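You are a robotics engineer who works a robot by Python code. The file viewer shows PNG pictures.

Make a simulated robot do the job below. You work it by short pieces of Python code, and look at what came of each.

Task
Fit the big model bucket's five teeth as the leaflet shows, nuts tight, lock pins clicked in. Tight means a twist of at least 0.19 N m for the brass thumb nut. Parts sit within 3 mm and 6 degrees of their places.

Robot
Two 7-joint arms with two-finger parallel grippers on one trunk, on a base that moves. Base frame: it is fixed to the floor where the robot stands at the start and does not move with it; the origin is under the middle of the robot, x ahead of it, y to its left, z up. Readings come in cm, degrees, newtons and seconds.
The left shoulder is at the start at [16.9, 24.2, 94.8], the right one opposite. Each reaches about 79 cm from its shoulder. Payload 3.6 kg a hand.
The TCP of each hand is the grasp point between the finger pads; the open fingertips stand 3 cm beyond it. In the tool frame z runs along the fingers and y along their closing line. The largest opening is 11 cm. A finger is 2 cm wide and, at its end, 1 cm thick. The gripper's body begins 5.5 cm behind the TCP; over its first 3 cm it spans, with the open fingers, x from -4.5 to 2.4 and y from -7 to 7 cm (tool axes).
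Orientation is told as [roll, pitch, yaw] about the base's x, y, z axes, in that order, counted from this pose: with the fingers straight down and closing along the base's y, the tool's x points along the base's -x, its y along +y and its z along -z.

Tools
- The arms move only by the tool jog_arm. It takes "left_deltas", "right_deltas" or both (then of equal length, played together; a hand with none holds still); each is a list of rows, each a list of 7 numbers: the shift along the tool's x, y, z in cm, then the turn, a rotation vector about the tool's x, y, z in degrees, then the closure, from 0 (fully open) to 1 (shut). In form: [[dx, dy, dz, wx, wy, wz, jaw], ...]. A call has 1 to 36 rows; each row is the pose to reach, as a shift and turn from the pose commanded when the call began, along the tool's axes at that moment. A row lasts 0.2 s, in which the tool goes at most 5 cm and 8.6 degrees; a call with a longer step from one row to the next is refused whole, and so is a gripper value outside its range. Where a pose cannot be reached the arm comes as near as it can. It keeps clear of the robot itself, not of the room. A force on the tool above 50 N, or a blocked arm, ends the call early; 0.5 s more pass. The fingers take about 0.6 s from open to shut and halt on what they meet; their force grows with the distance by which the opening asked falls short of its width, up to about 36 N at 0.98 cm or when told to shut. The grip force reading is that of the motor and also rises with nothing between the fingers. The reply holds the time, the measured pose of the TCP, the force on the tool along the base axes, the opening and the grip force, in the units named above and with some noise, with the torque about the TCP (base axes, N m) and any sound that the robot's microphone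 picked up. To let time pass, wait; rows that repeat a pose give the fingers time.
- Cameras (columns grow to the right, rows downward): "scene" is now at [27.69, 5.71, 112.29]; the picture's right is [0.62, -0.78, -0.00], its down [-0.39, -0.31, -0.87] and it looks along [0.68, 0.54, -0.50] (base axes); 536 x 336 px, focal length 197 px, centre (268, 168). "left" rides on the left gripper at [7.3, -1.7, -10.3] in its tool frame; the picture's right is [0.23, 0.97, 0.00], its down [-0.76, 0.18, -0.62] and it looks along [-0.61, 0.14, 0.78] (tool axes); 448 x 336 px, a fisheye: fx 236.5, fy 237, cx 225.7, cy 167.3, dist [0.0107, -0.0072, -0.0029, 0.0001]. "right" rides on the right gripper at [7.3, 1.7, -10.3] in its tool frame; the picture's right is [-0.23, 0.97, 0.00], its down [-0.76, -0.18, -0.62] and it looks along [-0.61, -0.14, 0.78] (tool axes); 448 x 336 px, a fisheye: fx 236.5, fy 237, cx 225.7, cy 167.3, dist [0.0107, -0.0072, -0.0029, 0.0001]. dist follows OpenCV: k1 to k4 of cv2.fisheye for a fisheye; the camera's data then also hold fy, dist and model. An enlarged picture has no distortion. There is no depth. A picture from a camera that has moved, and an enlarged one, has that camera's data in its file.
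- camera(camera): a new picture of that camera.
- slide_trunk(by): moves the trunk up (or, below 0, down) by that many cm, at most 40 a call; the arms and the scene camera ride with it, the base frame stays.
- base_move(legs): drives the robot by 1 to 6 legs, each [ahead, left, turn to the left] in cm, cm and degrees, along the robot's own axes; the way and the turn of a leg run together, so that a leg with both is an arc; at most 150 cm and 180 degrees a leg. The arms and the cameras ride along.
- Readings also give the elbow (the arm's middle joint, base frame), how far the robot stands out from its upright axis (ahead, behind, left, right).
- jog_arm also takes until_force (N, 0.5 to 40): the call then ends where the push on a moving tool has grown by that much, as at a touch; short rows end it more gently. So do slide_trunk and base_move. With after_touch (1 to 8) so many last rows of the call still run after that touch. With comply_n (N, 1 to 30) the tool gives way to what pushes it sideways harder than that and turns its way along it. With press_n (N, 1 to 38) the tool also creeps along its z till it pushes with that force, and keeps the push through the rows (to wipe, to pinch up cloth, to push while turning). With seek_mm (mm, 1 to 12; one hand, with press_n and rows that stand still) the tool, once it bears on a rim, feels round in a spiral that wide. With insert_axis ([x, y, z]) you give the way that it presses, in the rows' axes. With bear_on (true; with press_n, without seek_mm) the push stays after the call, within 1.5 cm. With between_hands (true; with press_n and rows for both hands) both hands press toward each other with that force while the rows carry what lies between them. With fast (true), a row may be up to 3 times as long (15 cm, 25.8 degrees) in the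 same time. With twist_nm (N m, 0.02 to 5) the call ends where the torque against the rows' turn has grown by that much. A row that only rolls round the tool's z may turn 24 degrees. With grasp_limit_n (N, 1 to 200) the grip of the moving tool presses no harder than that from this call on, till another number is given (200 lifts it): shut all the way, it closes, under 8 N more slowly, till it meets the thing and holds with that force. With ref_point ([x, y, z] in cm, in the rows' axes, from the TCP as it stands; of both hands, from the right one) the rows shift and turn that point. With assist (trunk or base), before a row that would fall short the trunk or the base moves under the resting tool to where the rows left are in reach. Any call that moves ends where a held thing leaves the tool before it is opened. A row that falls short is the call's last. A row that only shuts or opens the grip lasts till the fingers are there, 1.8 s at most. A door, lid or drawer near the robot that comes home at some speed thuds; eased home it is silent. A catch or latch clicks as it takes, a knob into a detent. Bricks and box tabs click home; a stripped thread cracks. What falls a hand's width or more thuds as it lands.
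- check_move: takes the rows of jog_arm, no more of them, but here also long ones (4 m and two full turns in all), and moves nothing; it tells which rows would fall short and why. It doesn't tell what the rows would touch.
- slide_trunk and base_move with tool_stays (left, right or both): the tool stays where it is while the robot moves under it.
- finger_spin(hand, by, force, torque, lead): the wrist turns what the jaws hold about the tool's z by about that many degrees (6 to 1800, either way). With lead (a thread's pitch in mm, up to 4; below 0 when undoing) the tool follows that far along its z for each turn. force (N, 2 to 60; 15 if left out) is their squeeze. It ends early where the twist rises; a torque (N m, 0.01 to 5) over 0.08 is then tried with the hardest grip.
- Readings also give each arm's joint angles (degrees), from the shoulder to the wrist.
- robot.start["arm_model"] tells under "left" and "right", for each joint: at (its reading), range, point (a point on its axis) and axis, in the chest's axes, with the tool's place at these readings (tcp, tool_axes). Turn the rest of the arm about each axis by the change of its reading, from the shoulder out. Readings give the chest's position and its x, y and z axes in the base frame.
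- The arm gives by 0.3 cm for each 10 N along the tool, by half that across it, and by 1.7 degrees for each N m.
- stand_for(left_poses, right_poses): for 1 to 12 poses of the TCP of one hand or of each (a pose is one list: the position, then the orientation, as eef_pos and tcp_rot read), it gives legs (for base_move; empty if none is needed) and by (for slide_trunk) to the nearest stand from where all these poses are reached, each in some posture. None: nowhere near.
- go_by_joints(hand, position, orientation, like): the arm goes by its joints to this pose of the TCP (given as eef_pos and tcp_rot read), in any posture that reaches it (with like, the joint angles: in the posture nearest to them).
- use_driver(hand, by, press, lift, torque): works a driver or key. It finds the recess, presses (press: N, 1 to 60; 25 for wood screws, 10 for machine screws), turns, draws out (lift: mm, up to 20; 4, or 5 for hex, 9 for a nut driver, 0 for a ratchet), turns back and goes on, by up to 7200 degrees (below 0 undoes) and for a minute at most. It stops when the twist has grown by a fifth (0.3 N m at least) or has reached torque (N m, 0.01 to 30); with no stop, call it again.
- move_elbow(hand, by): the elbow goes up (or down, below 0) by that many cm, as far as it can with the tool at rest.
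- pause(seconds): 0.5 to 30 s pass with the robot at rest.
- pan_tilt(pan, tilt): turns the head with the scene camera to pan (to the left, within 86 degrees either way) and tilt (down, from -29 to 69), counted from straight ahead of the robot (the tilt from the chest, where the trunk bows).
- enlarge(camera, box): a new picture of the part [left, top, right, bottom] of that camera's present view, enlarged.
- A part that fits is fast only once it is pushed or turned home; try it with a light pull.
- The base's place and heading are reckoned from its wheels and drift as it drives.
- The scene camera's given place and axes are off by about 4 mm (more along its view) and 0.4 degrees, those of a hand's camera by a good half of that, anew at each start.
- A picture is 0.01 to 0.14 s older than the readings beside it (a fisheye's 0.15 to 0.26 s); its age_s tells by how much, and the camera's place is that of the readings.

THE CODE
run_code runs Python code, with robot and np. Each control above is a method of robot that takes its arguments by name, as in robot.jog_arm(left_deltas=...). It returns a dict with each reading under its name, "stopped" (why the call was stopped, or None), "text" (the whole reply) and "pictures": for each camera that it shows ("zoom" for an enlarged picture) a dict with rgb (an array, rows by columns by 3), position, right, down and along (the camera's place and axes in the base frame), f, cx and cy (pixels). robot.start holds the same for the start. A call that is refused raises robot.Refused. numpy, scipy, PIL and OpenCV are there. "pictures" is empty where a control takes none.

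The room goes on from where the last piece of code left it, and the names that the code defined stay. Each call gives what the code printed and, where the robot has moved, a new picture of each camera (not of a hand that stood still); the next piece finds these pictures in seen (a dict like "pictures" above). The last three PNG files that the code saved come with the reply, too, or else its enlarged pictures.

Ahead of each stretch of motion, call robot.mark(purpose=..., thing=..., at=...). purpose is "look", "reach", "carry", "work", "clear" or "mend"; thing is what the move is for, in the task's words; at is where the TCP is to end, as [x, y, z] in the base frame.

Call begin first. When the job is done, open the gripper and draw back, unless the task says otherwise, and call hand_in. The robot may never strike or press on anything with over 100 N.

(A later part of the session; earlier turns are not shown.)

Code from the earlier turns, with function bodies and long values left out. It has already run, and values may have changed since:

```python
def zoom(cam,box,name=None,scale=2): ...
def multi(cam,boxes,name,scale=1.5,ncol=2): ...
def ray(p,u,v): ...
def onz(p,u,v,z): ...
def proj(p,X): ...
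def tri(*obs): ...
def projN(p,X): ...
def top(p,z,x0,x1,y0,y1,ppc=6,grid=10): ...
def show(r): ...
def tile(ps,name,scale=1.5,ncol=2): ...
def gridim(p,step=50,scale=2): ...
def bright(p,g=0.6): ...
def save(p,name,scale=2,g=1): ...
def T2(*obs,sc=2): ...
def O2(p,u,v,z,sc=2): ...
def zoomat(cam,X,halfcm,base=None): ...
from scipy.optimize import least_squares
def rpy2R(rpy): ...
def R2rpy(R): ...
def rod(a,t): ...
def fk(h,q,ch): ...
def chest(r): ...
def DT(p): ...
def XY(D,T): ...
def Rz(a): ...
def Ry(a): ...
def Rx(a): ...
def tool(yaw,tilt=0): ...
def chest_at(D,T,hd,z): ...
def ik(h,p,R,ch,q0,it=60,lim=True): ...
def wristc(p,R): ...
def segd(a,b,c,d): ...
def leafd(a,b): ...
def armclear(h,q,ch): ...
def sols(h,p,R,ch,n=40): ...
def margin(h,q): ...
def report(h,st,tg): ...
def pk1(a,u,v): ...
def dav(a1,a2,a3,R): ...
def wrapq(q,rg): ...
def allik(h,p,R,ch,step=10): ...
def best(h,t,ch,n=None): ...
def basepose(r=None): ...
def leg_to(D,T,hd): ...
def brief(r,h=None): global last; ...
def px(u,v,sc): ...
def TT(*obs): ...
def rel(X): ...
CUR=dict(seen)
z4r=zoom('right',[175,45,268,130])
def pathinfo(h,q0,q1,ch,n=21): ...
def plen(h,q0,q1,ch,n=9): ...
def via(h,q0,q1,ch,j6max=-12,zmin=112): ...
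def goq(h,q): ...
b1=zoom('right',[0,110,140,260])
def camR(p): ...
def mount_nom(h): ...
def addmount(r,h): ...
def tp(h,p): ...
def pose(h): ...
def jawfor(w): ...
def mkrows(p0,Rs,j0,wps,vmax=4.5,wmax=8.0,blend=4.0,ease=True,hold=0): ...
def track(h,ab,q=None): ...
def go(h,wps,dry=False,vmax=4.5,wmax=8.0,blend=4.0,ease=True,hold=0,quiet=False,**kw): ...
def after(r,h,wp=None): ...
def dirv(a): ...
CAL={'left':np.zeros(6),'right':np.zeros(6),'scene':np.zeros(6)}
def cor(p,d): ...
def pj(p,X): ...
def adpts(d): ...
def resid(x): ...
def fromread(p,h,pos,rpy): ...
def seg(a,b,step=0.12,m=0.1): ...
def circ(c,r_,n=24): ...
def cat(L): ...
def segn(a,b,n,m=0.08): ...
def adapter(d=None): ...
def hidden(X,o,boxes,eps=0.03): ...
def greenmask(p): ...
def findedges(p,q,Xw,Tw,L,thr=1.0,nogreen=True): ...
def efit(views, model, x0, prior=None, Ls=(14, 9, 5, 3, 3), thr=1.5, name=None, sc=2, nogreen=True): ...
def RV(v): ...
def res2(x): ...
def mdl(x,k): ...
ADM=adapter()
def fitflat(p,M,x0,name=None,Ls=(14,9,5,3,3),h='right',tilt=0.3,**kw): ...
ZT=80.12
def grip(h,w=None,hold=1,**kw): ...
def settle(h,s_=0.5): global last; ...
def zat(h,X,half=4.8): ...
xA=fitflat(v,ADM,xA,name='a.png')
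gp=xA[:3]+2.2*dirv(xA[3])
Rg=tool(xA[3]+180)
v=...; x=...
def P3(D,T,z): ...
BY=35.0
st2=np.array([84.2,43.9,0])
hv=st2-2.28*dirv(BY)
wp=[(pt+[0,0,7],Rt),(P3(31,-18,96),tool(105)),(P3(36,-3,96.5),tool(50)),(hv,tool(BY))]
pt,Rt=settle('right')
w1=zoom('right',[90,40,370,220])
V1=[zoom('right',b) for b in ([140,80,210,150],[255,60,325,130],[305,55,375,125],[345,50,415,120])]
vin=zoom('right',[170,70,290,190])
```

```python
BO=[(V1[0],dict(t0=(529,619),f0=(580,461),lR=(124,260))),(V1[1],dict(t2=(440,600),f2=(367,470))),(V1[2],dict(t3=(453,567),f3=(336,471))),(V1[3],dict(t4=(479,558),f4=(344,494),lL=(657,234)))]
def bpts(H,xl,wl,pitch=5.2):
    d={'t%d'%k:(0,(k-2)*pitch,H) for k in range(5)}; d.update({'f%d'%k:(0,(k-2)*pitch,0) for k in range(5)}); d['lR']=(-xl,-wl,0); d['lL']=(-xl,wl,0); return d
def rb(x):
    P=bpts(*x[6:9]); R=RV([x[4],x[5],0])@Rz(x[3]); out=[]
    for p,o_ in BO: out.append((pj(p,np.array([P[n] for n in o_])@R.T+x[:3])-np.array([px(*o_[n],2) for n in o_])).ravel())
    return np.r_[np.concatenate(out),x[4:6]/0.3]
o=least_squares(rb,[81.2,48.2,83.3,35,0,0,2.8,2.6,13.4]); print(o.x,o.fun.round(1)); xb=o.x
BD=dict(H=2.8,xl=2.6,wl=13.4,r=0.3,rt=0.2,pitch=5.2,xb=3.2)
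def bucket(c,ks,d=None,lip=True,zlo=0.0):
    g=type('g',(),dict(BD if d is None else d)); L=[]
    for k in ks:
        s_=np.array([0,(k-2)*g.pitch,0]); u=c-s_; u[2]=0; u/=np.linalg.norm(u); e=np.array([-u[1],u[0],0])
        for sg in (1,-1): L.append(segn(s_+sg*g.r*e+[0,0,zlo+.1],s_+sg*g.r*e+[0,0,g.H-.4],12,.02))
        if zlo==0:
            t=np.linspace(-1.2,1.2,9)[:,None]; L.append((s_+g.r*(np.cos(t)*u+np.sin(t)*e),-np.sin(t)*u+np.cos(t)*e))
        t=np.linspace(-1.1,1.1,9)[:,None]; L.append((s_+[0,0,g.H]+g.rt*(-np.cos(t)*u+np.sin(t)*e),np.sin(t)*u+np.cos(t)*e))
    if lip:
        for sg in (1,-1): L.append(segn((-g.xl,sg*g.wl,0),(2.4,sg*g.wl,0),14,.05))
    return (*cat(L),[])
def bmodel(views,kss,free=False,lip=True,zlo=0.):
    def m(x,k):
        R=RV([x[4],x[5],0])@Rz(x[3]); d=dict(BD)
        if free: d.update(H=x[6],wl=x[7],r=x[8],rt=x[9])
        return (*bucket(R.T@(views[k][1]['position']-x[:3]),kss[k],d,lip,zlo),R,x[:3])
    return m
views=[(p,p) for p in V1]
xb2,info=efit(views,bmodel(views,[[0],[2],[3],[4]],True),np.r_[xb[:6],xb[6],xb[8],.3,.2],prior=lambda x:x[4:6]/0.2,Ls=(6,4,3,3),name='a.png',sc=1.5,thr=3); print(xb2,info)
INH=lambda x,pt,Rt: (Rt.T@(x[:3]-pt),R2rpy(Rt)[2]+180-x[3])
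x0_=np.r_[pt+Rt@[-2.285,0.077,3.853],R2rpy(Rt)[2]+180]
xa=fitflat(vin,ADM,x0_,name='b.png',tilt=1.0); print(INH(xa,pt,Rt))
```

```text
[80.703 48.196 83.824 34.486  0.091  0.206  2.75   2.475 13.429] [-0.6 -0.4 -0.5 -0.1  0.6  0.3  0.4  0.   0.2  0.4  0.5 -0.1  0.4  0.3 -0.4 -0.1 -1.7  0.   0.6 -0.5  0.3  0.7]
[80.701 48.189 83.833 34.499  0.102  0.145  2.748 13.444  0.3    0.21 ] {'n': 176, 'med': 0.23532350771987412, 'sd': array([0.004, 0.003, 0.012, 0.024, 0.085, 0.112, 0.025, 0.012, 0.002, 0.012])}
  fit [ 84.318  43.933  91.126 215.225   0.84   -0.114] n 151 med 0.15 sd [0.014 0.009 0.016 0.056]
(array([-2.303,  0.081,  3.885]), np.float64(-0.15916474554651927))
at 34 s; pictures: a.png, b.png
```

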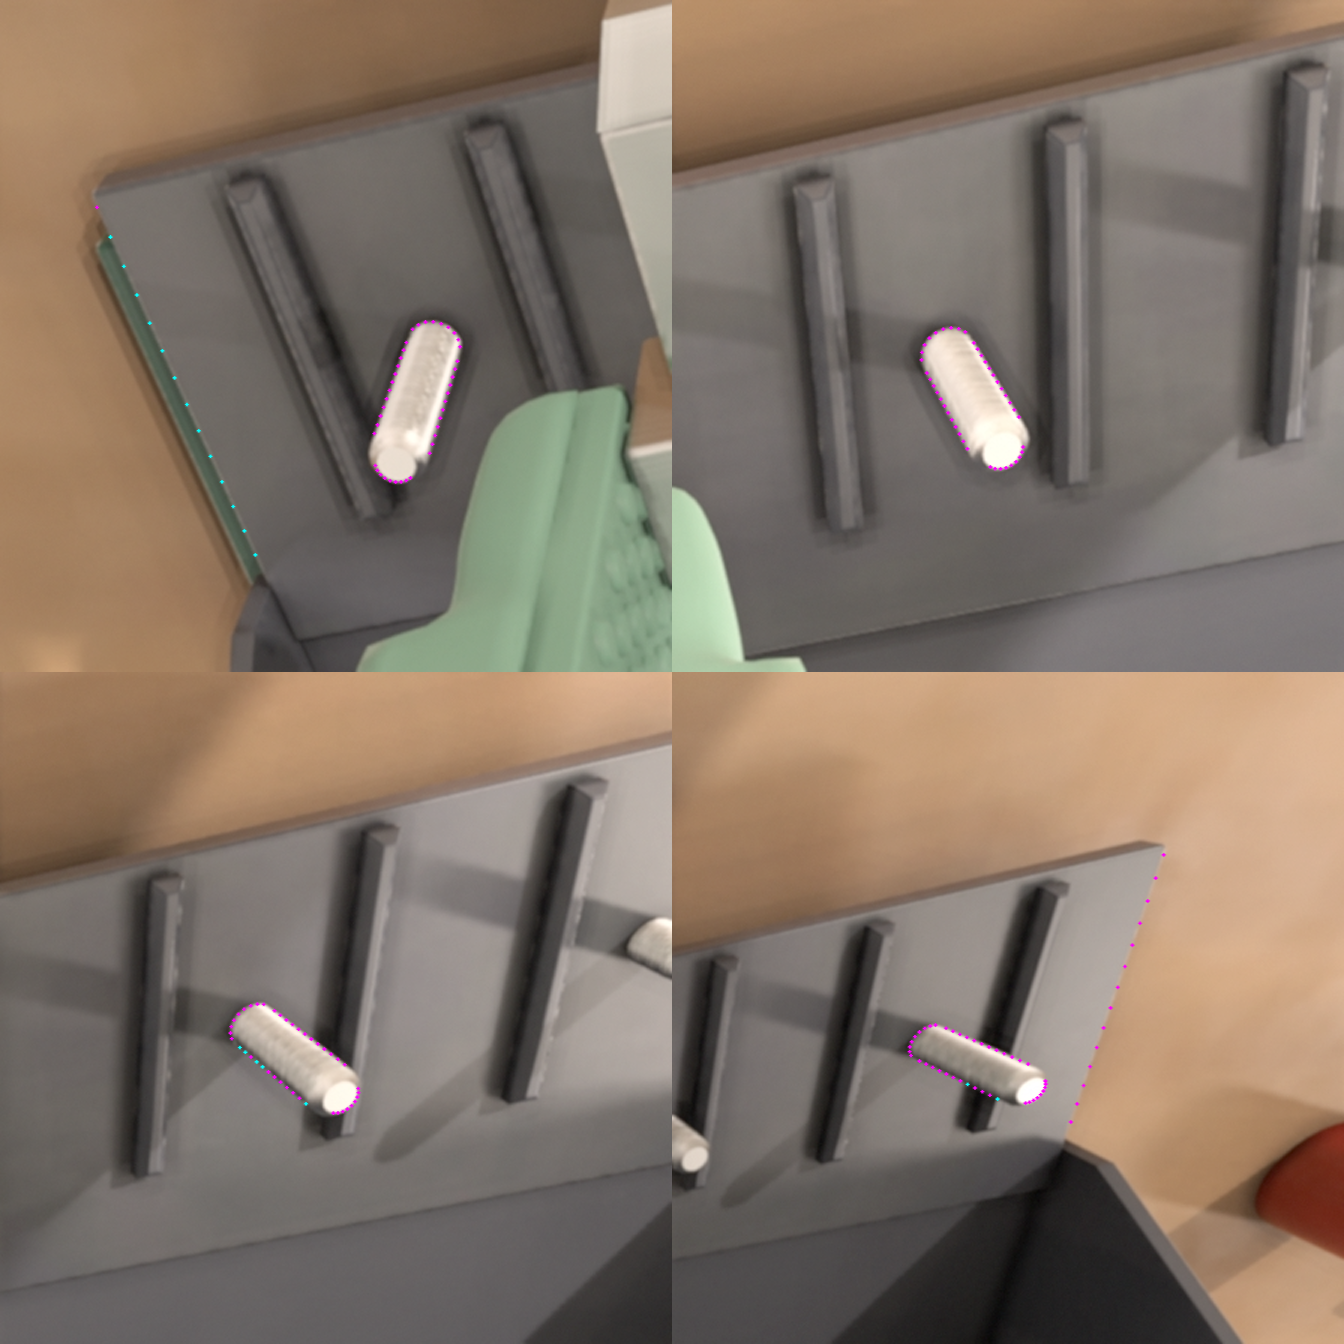

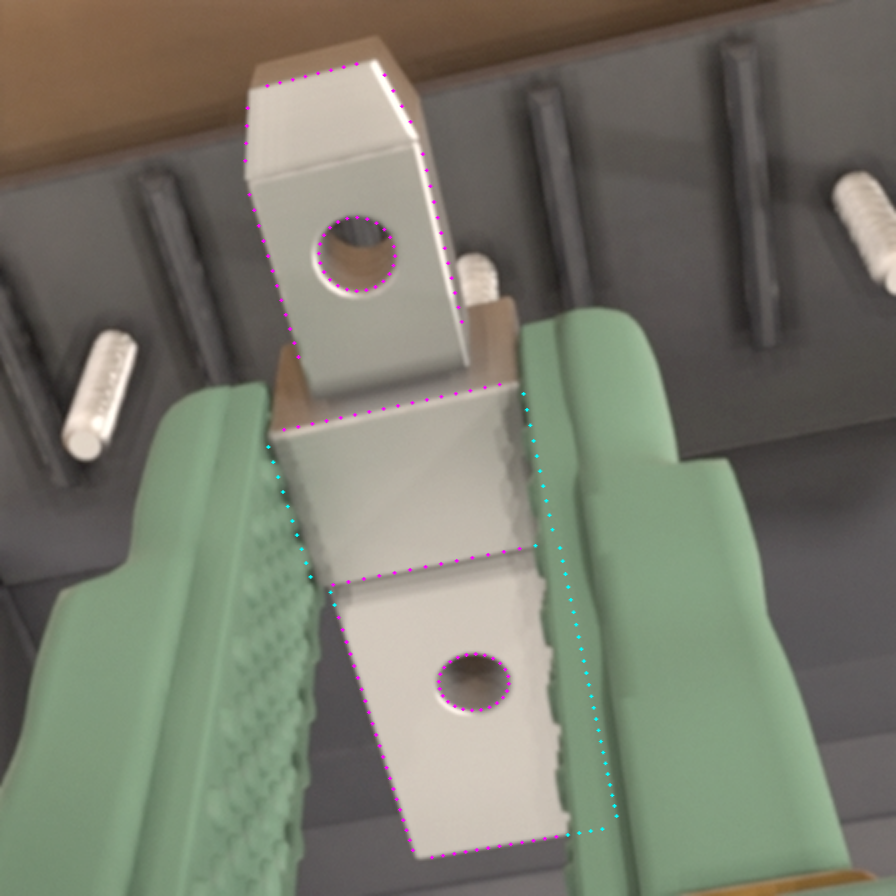

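```python
BD.update(H=2.75,wl=13.44,xl=2.475,r=.3,rt=.21)
def pert(p,d):
    q=dict(p); q['position']=np.array(p['position'])+d[:3]; R=RV(d[3:])@camR(p); q['right'],q['down'],q['along']=R.T; return q
vs=[(p,(lambda x,p=p:pert(p,x[7:13]))) for p in V1]+[(b1,lambda x:pert(b1,x[13:19])),(z4r,lambda x:pert(z4r,x[19:25]))]
kss=[[0],[2],[3],[4],range(5),range(5)]
def m(x,k):
    R=Rz(x[3]); s_=x[6]/5.2; d={a:b*s_ for a,b in BD.items()}
    return (*bucket(R.T@(vs[k][0]['position']-x[:3]),kss[k],d,True),R,x[:3])
sg=np.tile([.12,.12,.12,.25,.25,.25],3)
x,info=efit(vs,m,np.r_[80.95,48.2,83.5,34.5,0,0,5.28,np.zeros(18)],prior=lambda x:np.r_[x[4:6],x[7:]/sg*0.5],Ls=(8,6,4,3,2,2),name='a.png',sc=1.5,thr=3); print(x[:7],x[7:].reshape(3,6),info['med'],info['sd'][:7])
```

```text
[80.867 48.001 83.732 34.794  0.     0.     5.233] [[-0.188  0.026 -0.096 -0.318 -0.263 -0.576]
 [ 0.127 -0.009  0.092  0.249 -0.164  0.396]
 [ 0.067 -0.022  0.004 -0.113 -0.167 -0.295]] 0.35009054386731875 [0.213 0.233 0.269 0.286 1.    1.    0.029]
at 34 s; pictures: none, as the robot has not moved
```

```python
B=xb2[:4].copy()
def stud(k,B_=None):
    B_=B if B_ is None else B_; return B_[:3]+Rz(B_[3])@[0,(k-2)*BD['pitch'],0]
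def fitB(h,ks,B0,name=None,zlo=0.,Ls=(12,8,5,3,3),lip=True):
    ps=[zat(h,stud(k,B0)+[0,0,1.4],3.0) for k in ks]; views=[(p,cor(p,CAL[h])) for p in ps]
    x,info=efit(views,bmodel(views,[[k] for k in ks],False,lip,zlo),np.r_[B0,0,0],prior=lambda x:x[4:6]/0.2,Ls=Ls,name=name,sc=1,thr=3)
    print('  bucket',x,'n',info['n'],'med %.2f'%info['med'],'sd',info['sd'][:4]); return x[:4],ps
def held(h,M,rel,yaw0=180,name=None,ctr=(1.9,0,1.2),half=4.4,tilt=0.5,Ls=(10,6,4,3,3),**kw):
    pt,Rt=tp(h,CUR[h]); x0=np.r_[pt+Rt@rel,R2rpy(Rt)[2]+yaw0]; v=zat(h,x0[:3]+Rz(x0[3])@np.array(ctr,float),half)
    x=fitflat(v,M,x0,name=name,h=h,tilt=tilt,Ls=Ls,**kw); rel=Rt.T@(x[:3]-pt); print('  in hand',rel,'dyaw %.2f'%((x[3]-R2rpy(Rt)[2]-yaw0+180)%360-180)); return x,rel
def target(h,x,goal,gyaw):
    pt,Rt=tp(h,CUR[h]); d=(gyaw-x[3]+180)%360-180; Rn=tool(R2rpy(Rt)[2]+d); rel=Rt.T@(x[:3]-pt)
    print('  to go',np.array(goal)-x[:3],'turn %.2f'%d); return np.array(goal)-Rn@rel,Rn
relA=np.array([-2.3,.08,3.87])
tgt=target('right',xa,stud(1)+[0,0,BD['H']+0.8],B[3]+180)
r=go('right',[tgt],vmax=2.5); settle('right')
ims=[]; B,V2=fitB('right',[0,2,3,4],B,name=ims); xa,relA=held('right',ADM,relA,name=ims); tile(ims[:4],'a.png',1,2); tile(ims[4:],'b.png',1,1)
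print(stud(1)-xa[:3],B[3]+180-xa[3])
```

```text
to go [-0.672 -0.029 -3.743] turn -0.73
t 35.6 stopped None
  right [81.74, 42.4, 91.13] [0.0, 0.0, 34.1] F [-0.1, 0.4, -0.1] M [0.01, 0.02, 0.05] open 2.11 35.9 
   q [73.0, 50.0, -96.7, 81.2, 101.7, -78.0, 66.6] elbow [73.77, 17.34, 122.45] clear [14.1 18.5]
  >> right joints allow a turn about the tool's z of: [110.0, -240.0]
   exact [81.87  42.362 91.178] [ 0.    -0.059 34.023] err [ 0.08  -0.176 -0.09 ] [ 0.034 -0.049 -0.316]
  bucket [80.847 48.109 83.708 34.359  0.177  0.006] n 177 med 0.23 sd [0.003 0.003 0.004 0.022]
  fit [ 83.75   43.714  87.313 214.186   0.504  -0.222] n 150 med 0.12 sd [0.015 0.009 0.018 0.061]
  in hand [-2.298  0.071  3.889] dyaw 0.16
Traceback (most recent call last):
  File "code47", line 18, in <module>
    ims=[]; B,V2=fitB('right',[0,2,3,4],B,name=ims); xa,relA=held('right',ADM,relA,name=ims); tile(ims[:4],'a.png',1,2); tile(ims[4:],'b.png',1,1)
                                                                                              ~~~~^^^^^^^^^^^^^^^^^^^^^
  File "code7", line 5, in tile
    h=max(i.shape[0] for i in ims); w=max(i.shape[1] for i in ims)
ValueError: max() iterable argument is empty
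at 36 s; pictures: scene, right, 176_zoom.png, 177_zoom.png, 178_zoom.png
```

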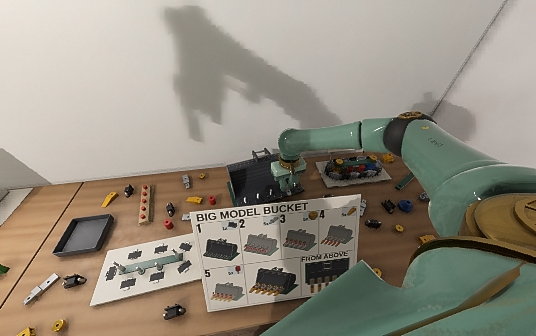

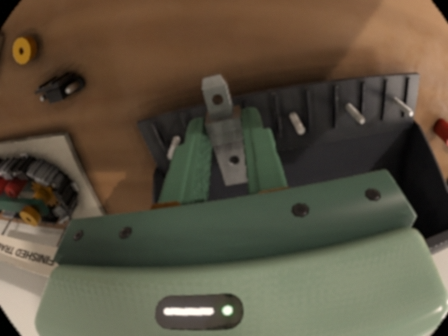

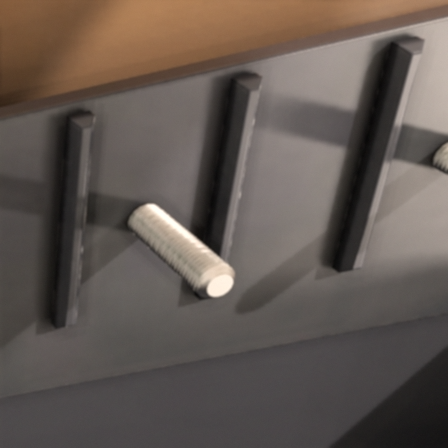

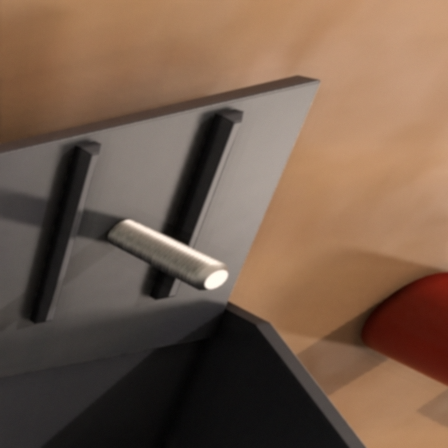

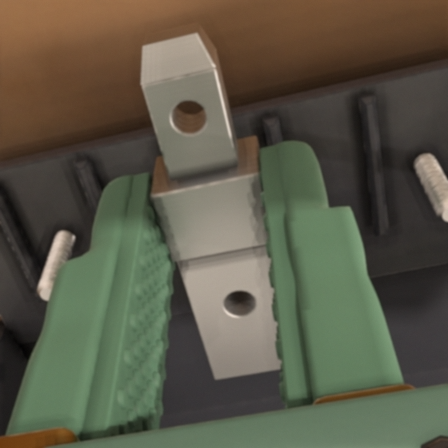

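```python
class IL(list):
    def __bool__(self): return True
print(stud(1)-xa[:3],B[3]+180-xa[3])
t1=target('right',xa,stud(1)+[0,0,BD['H']+0.35],B[3]+180); t2=(t1[0]+[0,0,-BD['H']-0.35-0.3],t1[1])
robot.mark(purpose='carry',thing='adapter',at=list(t2[0].round(1)))
r=go('right',[t1,t2],vmax=0.5,blend=0.2,until_force=7)
ims=IL(); B2,V3=fitB('right',[0,2,3,4],B,name=ims); xa,relA=held('right',ADM,relA,name=ims); tile(ims[:4],'a.png',1,2); tile(ims[4:],'b.png',2,1)
print(stud(1,B2)-xa[:3],B2[3]+180-xa[3])
```

```text
[ 0.032  0.103 -3.605] 0.1725384259905809
  to go [ 0.032  0.103 -0.505] turn 0.17
t 38.4 stopped None
  right [81.88, 42.52, 87.45] [-0.3, -0.1, 34.4] F [1.9, -1.3, 3.7] M [-0.08, -0.04, -0.07] open 2.11 36.2 
   q [68.7, 46.7, -96.4, 75.2, 98.9, -73.5, 62.9] elbow [73.26, 18.38, 120.29] clear [12.  18.5]
  >> right joints allow a turn about the tool's z of: [110.0, -230.0]
   exact [81.746 42.449 87.512] [-0.15  -0.056 34.431] err [-0.176 -0.017  0.214] [-0.093 -0.131  0.23 ]
  bucket [80.678 48.051 83.758 34.432  0.161  0.156] n 175 med 0.36 sd [0.003 0.003 0.004 0.022]
  fit [ 83.616  43.796  83.625 214.501   0.405  -0.343] n 142 med 0.15 sd [0.015 0.009 0.018 0.067]
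  in hand [-2.301  0.064  3.889] dyaw 0.07
[ 0.001 -0.034  0.133] -0.06971208657827788
at 38 s; pictures: scene, right, a.png, b.png
```

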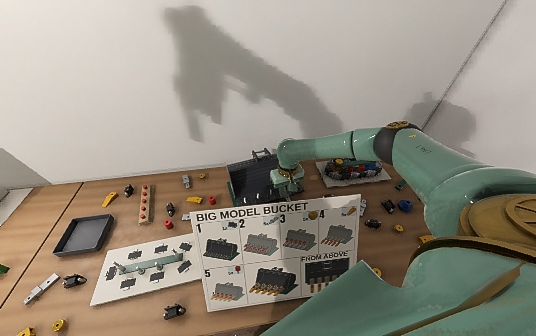

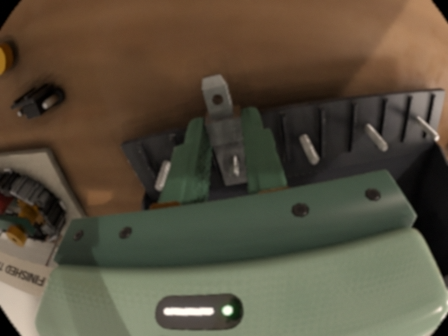

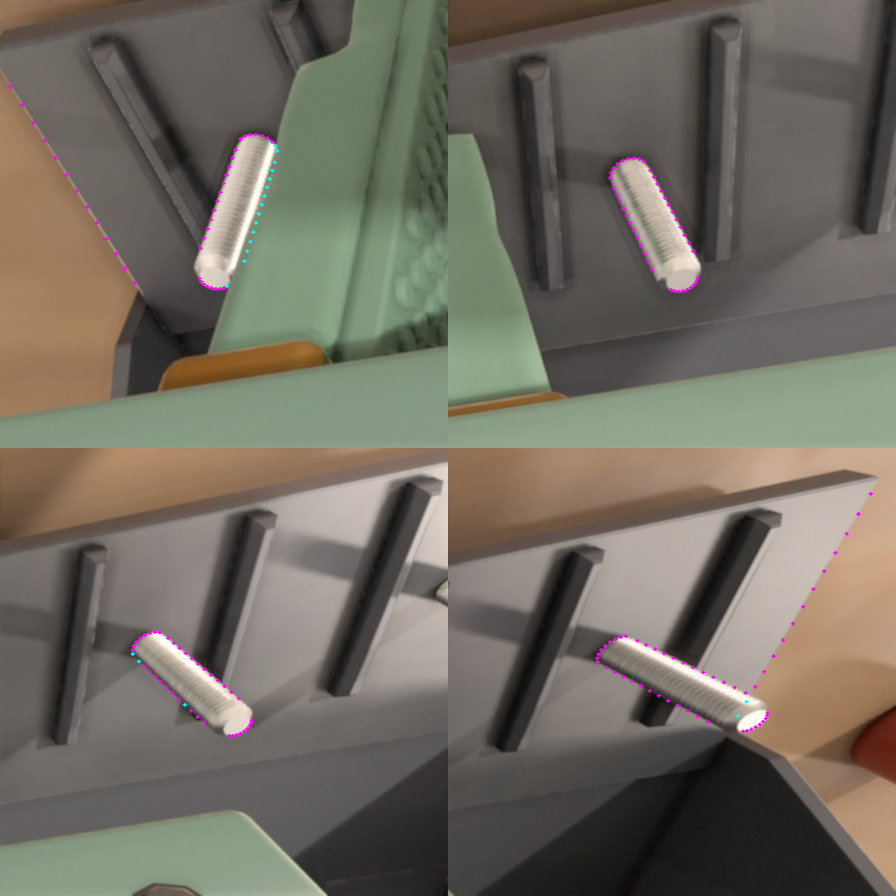

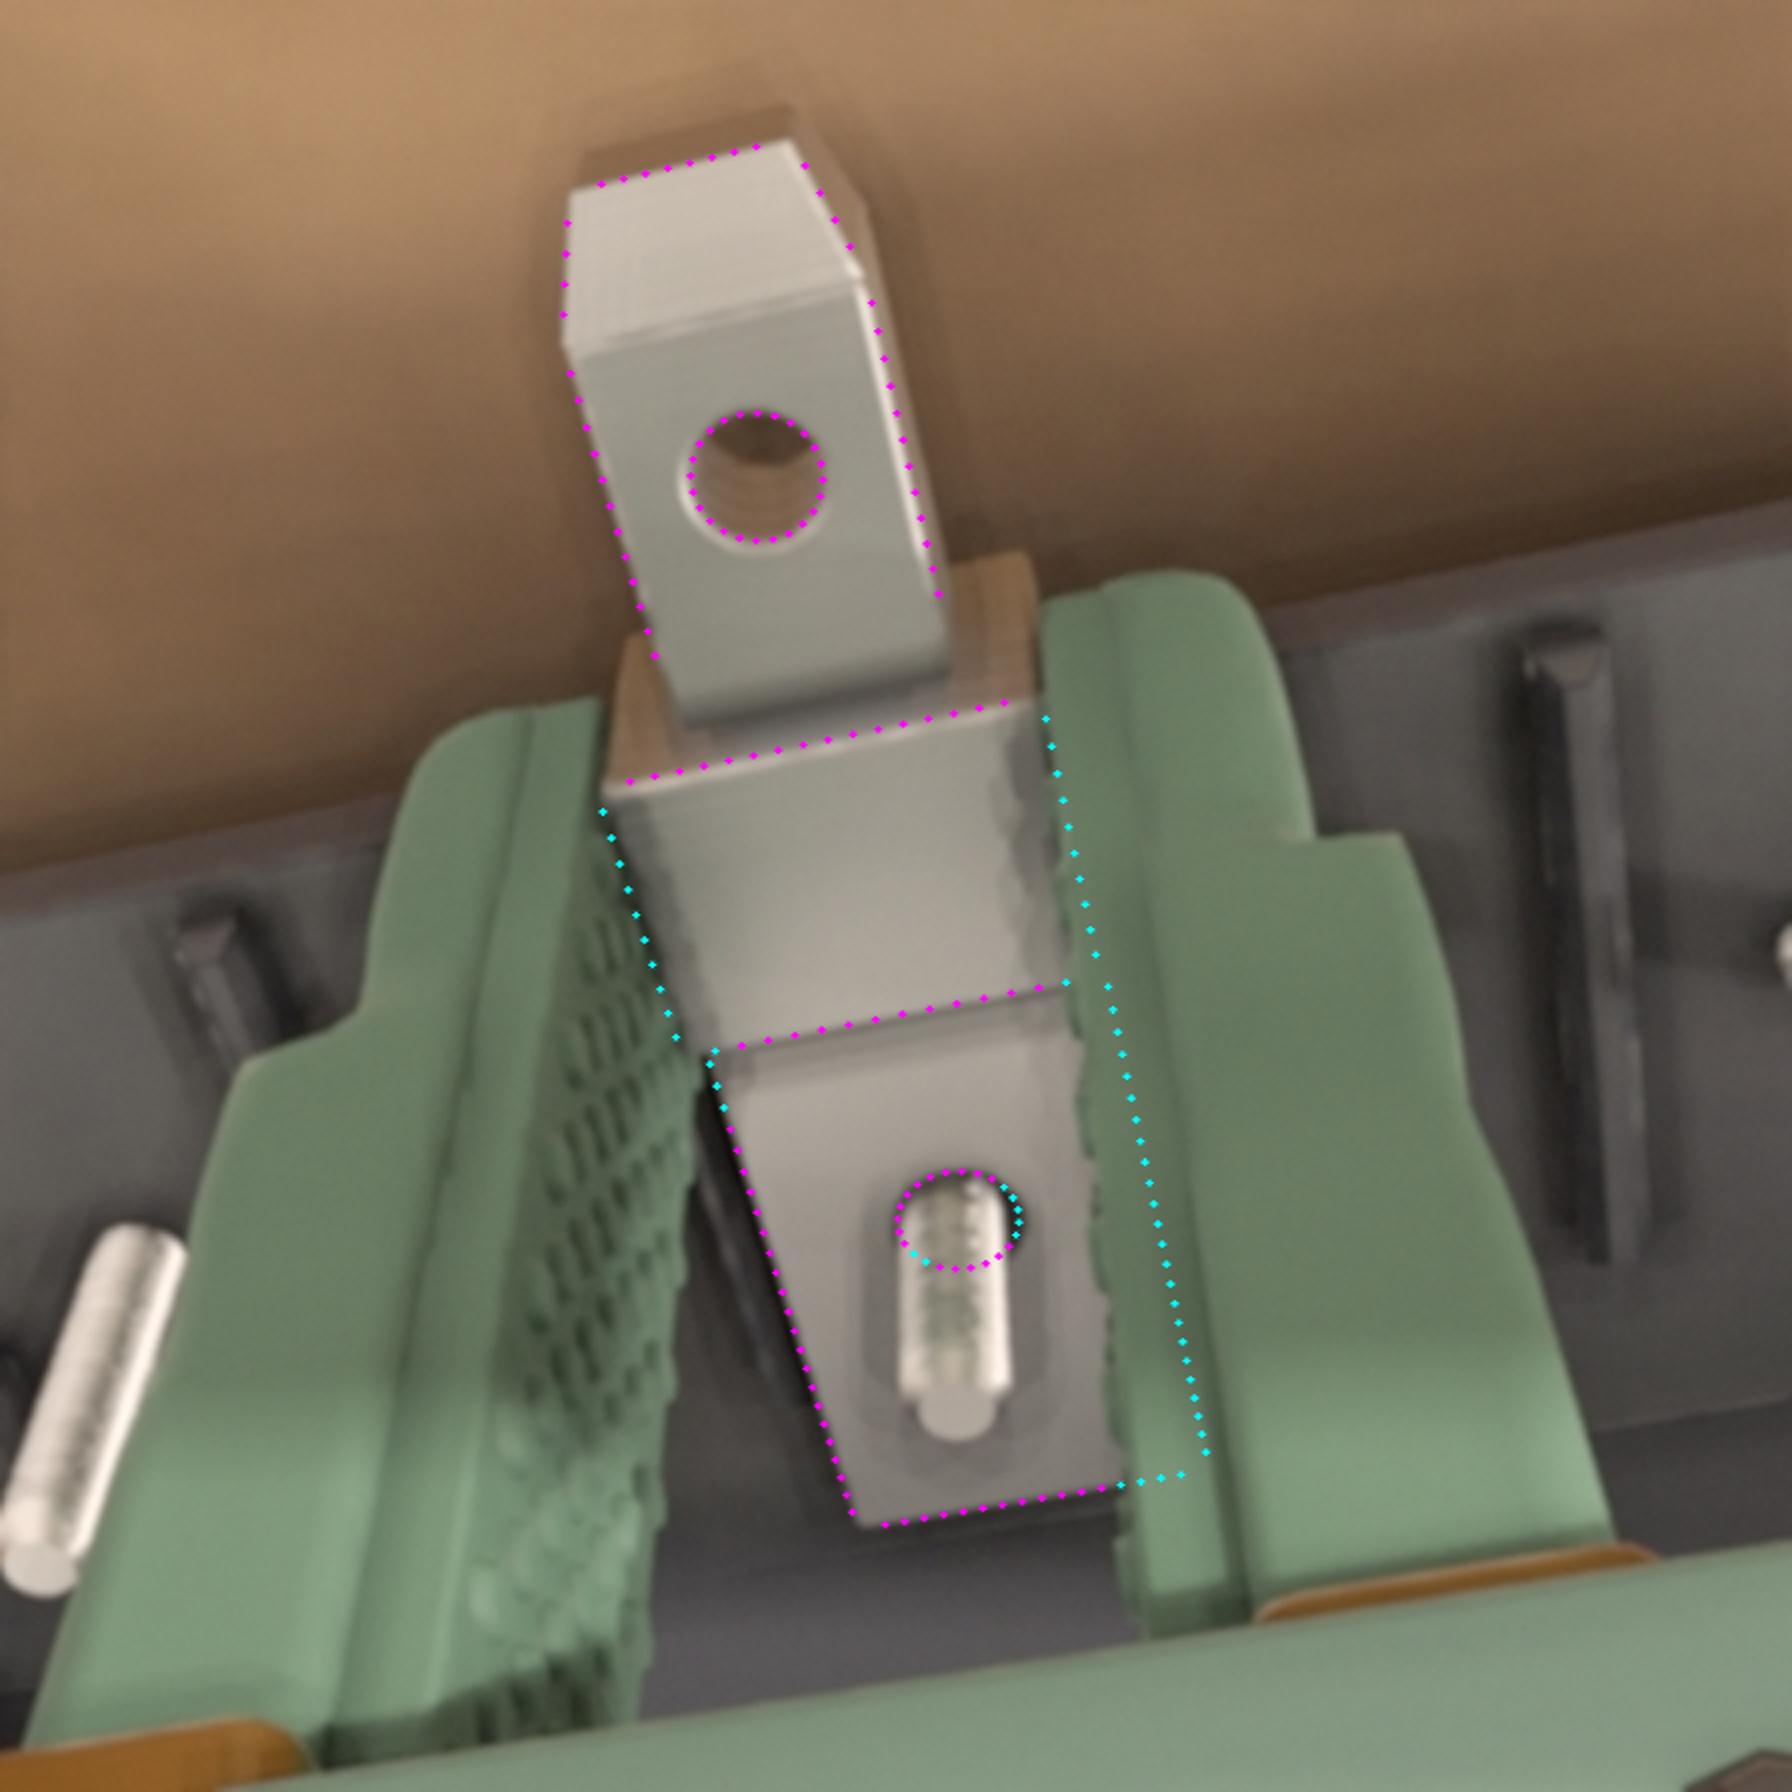

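```python
DZA=-0.13
pt,Rt=pose('right')
robot.mark(purpose='clear',thing='adapter',at=list((pt+[0,0,6]).round(1)))
r=grip('right',3.5)
xA=np.array([83.95,12.97,ZT,-18.5]); gp=xA[:3]+2.2*dirv(xA[3])
wp=[(pt+[0,0,8],tool(R2rpy(Rt)[2]),jawfor(3.5)),(P3(33,-13,96),tool(95),jawfor(4.0)),([gp[0],gp[1],92],tool(xA[3]+175),jawfor(4.0)),([gp[0],gp[1],87.4],tool(xA[3]+180),jawfor(4.0))]
go('right',wp,dry=True)
robot.mark(purpose='reach',thing='adapter',at=[gp[0],gp[1],83.9])
r=go('right',wp); pt,Rt=settle('right')
v=zat('right',xA[:3]+1.9*dirv(xA[3])+[0,0,1.2]); xA=fitflat(v,ADM,xA,name='a.png'); print(Rt.T@(xA[:3]-pt))
zz_=zoom('scene',[255,170,315,212]); save(zz_,'b.png',2,0.6)
```

```text
t 39.8 stopped None
  right [81.8, 42.5, 87.42] [-0.3, 0.0, 34.4] F [0.4, -0.6, 0.5] M [0.03, 0.01, -0.01] open 3.5 0.1 
   q [68.7, 46.5, -96.4, 75.1, 98.9, -73.6, 62.9] elbow [73.37, 18.77, 120.67] clear [12.  18.5]
  >> right joints allow a turn about the tool's z of: [110.0, -230.0]
   exact [81.85  42.471 87.463] [-0.184  0.021 34.392]
  plan: rows 20 min clear [13.3 16.2] min margin 49 q end [  57.   83.  -98.   82.  106.  -54. -104.]
   every row is in reach
t 44.3 stopped None
  right [85.72, 12.31, 87.24] [0.1, -0.2, 161.7] F [-0.2, -0.6, -0.1] M [0.01, -0.01, 0.01] open 3.92 0.0 
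   q [51.8, 83.1, -91.6, 82.0, 105.9, -54.7, -104.3] elbow [68.69, 0.21, 125.85] clear [18.5 18.9]
  >> right joints allow a turn about the tool's z of: [270.0, -60.0]
   exact [85.808 12.279 87.291] [  0.044  -0.171 161.604] err [-0.228  0.007 -0.109] [0.012 0.176 0.104]
  fit [ 83.947  13.076  79.987 -18.551   0.052  -0.081] n 198 med 0.21 sd [0.013 0.01  0.022 0.063]
[-2.012 -0.135  7.339]
at 45 s; pictures: scene, right, a.png, b.png
```

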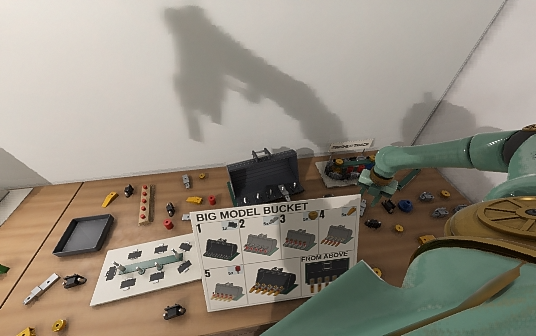

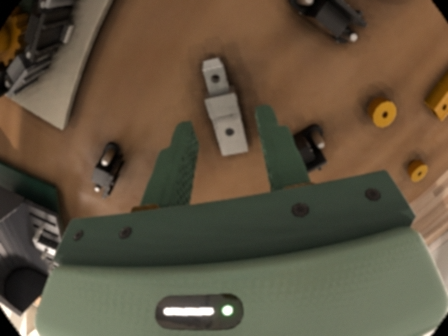

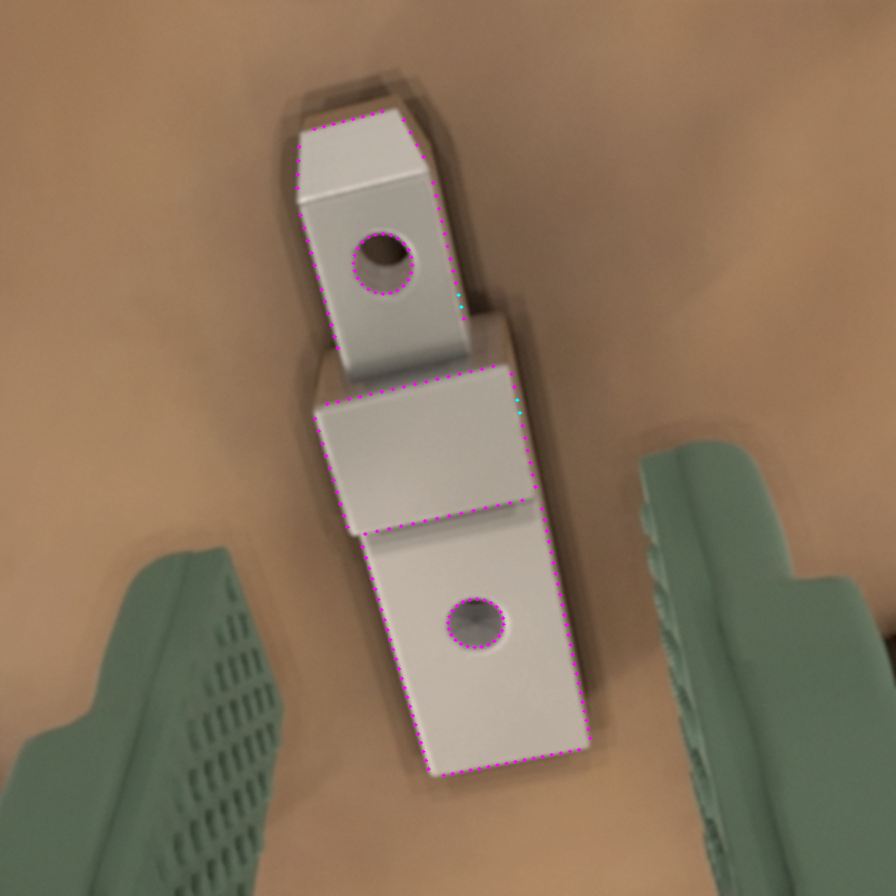

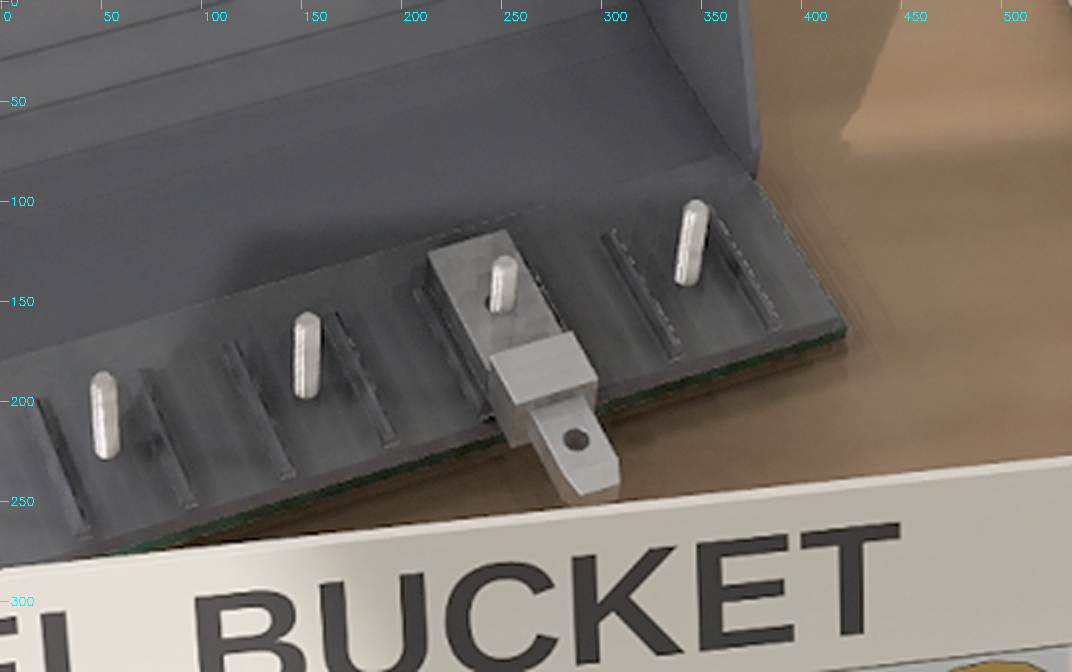

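```python
ZLO={1:1.25}
def bmodel(views,kss,free=False,lip=True,zlo=0.):
    def m(x,k):
        R=RV([x[4],x[5],0])@Rz(x[3])
        return (*bucket(R.T@(views[k][1]['position']-x[:3]),kss[k],BD,lip,ZLO.get(kss[k][0],0.)),R,x[:3])
    return m
def pick_adapter(h,xA):
    gp=xA[:3]+2.2*dirv(xA[3]); gp[2]=xA[2]+3.8; Rg=tool(xA[3]+180)
    r=go(h,[(gp,Rg)],vmax=2.0)
    v=zat(h,xA[:3]+1.9*dirv(xA[3])+[0,0,1.2]); x=fitflat(v,ADM,xA,name='a.png',h=h)
    assert np.linalg.norm(x[:2]-xA[:2])<0.4
    r=grip(h,hold=2); assert 1.9<r[h+'_opening']<2.4
    pt,Rt=tp(h,CUR[h]); return held(h,ADM,Rt.T@(x[:3]-pt),name='a.png')
xa,relA=pick_adapter('right',xA)
pt,Rt=pose('right')
tgt=target('right',xa,stud(0)+[0,0,BD['H']+1.1],B[3]+180)
wp=[(pt+[0,0,8],Rt),(P3(34,-11,95),tool(85)),(tgt[0]+[0,0,3],tgt[1]),tgt]
go('right',wp,dry=True)
robot.mark(purpose='carry',thing='adapter',at=list((tgt[0]-[0,0,3.8]).round(1)))
r=go('right',wp); settle('right')
ims=IL(); B,V2=fitB('right',[1,2,3,4],B,name=ims); xa,relA=held('right',ADM,relA,name=ims); tile(ims,'a.png',0.8,3)
print(stud(0)-xa[:3],B[3]+180-xa[3])
```

```text
t 45.7 stopped None
  right [86.24, 12.44, 83.72] [0.1, -0.1, 161.6] F [0.0, 0.1, 0.5] M [-0.02, 0.02, -0.02] open 3.92 0.0 
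   q [52.3, 77.3, -97.1, 74.4, 107.9, -49.1, -108.8] elbow [69.56, 2.17, 123.8] clear [18.2 19.6]
  >> right joints allow a turn about the tool's z of: [280.0, -60.0]
   exact [86.266 12.406 83.842] [  0.064  -0.106 161.482] err [0.233 0.03  0.055] [-0.027  0.121  0.033]
  fit [ 84.065  13.048  79.966 -18.617   0.125  -0.108] n 196 med 0.21 sd [0.014 0.01  0.019 0.064]
t 46.5 stopped None
  right [86.26, 12.46, 83.67] [0.1, -0.2, 161.6] F [-0.7, 0.0, -0.1] M [0.01, 0.04, 0.0] open 2.14 36.0 
   q [52.3, 77.2, -97.1, 74.3, 107.9, -49.1, -108.9] elbow [69.49, 2.25, 123.95] clear [18.2 19.6]
  >> right joints allow a turn about the tool's z of: [280.0, -60.0]
   exact [86.287 12.447 83.687] [  0.173  -0.17  161.513]
  fit [ 84.026  13.13   79.959 341.556  -0.034   0.18 ] n 142 med 0.12 sd [0.015 0.012 0.019 0.065]
  in hand [-2.35   0.058  3.735] dyaw 0.04
  to go [ 2.691 26.394  7.6  ] turn -127.20
  plan: rows 20 min clear [14.5 16.3] min margin 50 q end [ 72.  55. -95.  80. 103. -77.  59.]
   every row is in reach
t 51.0 stopped None
  right [84.48, 38.23, 91.32] [0.1, -0.4, 34.4] F [-0.2, -0.6, -0.4] M [0.0, 0.0, 0.02] open 2.14 35.7 
   q [72.1, 55.6, -95.7, 80.7, 102.4, -76.4, 59.4] elbow [73.45, 14.22, 122.92] clear [14.4 19.3]
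  >> right joints allow a turn about the tool's z of: [110.0, -230.0]
   exact [84.573 38.2   91.388] [ 0.068 -0.39  34.232] err [-0.236  0.049  0.094] [ 0.275 -0.284 -0.084]
  bucket [80.817 48.063 83.779 34.315  0.007  0.082] n 170 med 0.42 sd [0.005 0.012 0.015 0.045]
  fit [ 86.492  39.594  87.704 214.366   0.366  -0.32 ] n 152 med 0.10 sd [0.016 0.009 0.018 0.061]
  in hand [-2.352  0.068  3.719] dyaw 0.09
[ 0.187 -0.121 -3.925] -0.05072294141137945
at 51 s; pictures: scene, right
```

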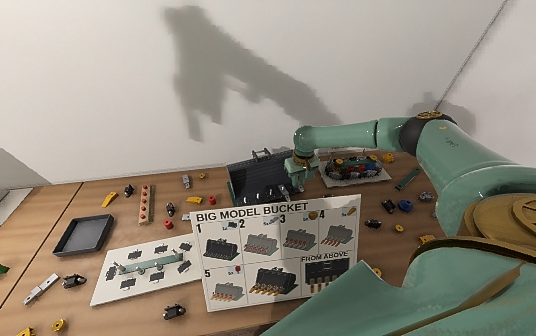

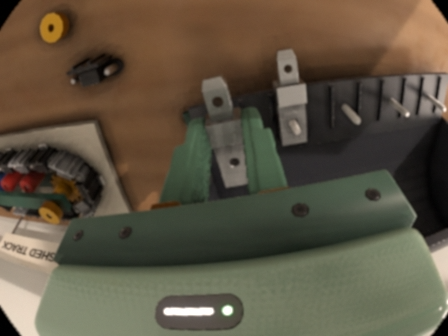

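```python
tile(ims,'b.png',0.8,3)
def seatedM():
    X,T,Bx=ADM; m=~(np.linalg.norm(X[:,:2],axis=1)<0.5); return X[m],T[m],Bx
ADS=seatedM()
def fitseat(h,k,name=None,B_=None):
    B_=B if B_ is None else B_
    x0=np.r_[stud(k,B_)+[0,0,-.1],B_[3]+180]; v=zat(h,x0[:3]+1.9*dirv(x0[3])+[0,0,1.2],4.4); x=fitflat(v,ADS,x0,name=name,h=h,Ls=(10,6,4,3,3),tilt=0.2)
    print('  seat',k,'rel',Rz(-B_[3])@(x[:3]-stud(k,B_)),'yaw %.2f'%((x[3]-B_[3])%360-180)); return x
xs=fitseat('right',1,'c.png')
```

```text
fit [ 83.75   43.843  83.629 214.396   0.068  -0.156] n 178 med 0.23 sd [0.009 0.012 0.02  0.061]
  seat 1 rel [ 0.044  0.061 -0.15 ] yaw 0.08
at 51 s; pictures: c.png
```

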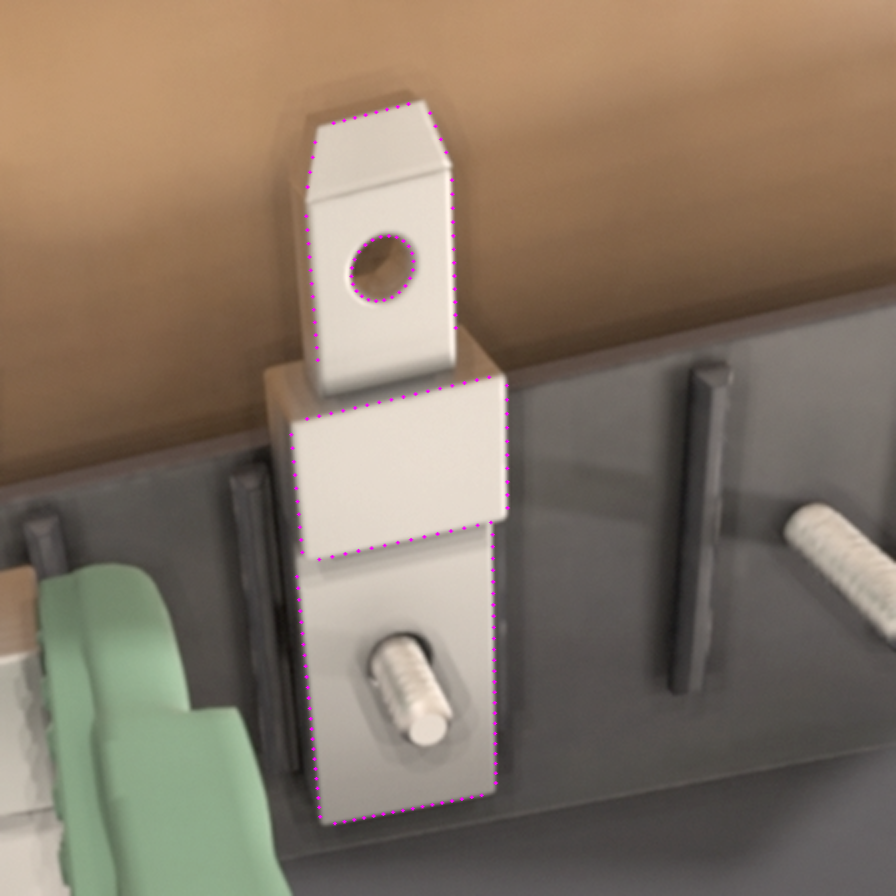

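```python
BD.update(pitch=5.24,H=2.77,wl=13.54,xl=2.5,r=.302)
B,V2=fitB('right',[1,2,3,4],B,Ls=(6,4,3,3)); xs=fitseat('right',1)
def seat_adapter(h,k,xa):
    t1=target(h,xa,stud(k)+[0,0,BD['H']+0.35],B[3]+180); t2=(t1[0]+[0,0,-BD['H']-0.35-0.3],t1[1])
    robot.mark(purpose='carry',thing='adapter',at=list(t2[0].round(1)))
    return go(h,[t1,t2],vmax=0.5,blend=0.2,until_force=7)
r=seat_adapter('right',0,xa)
B2,V3=fitB('right',[1,2,3,4],B); xa,relA=held('right',ADS,relA,name='a.png')
print(stud(0,B2)-xa[:3],B2[3]+180-xa[3])
```

```text
bucket [80.84  48.159 83.641 34.303  0.016  0.11 ] n 170 med 0.40 sd [0.005 0.012 0.015 0.044]
  fit [ 83.754  43.847  83.607 214.39    0.064  -0.15 ] n 178 med 0.23 sd [0.009 0.012 0.02  0.061]
  seat 1 rel [-0.022  0.036 -0.034] yaw 0.09
  to go [ 0.254 -0.093 -0.943] turn -0.06
t 54.4 stopped stopped in row 10 (right hand): the force on the tool changed by as much as was asked; the commanded pose now lies on the row's line, as far along as the tool got
  right [84.78, 37.99, 87.13] [0.1, 0.1, 34.4] F [-1.3, 1.2, 0.8] M [0.05, 0.01, -0.07] open 2.14 36.1 
   q [67.4, 51.7, -95.1, 73.2, 100.9, -71.7, 54.3] elbow [73.23, 15.75, 120.96] clear [12.3 19.6]
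  >> right joints allow a turn about the tool's z of: [120.0, -220.0]
  >> stopped in row 10 (right hand): the force on the tool changed by as much as was asked; the commanded pose now lies on the row's line, as far along as the tool got
   exact [84.968 38.069 87.439] [-0.019  0.094 34.48 ] err [ 0.129 -0.054  0.379] [-0.069  0.066  0.264]
  bucket [80.935 48.155 83.75  34.453  0.097  0.15 ] n 119 med 0.33 sd [0.006 0.014 0.013 0.058]
  fit [ 86.872  39.45   83.721 214.497   0.19   -0.208] n 125 med 0.13 sd [0.016 0.01  0.019 0.068]
  in hand [-2.357  0.062  3.714] dyaw 0.02
[-0.007  0.063  0.029] -0.044455934162584754
at 54 s; pictures: scene, right, a.png
```

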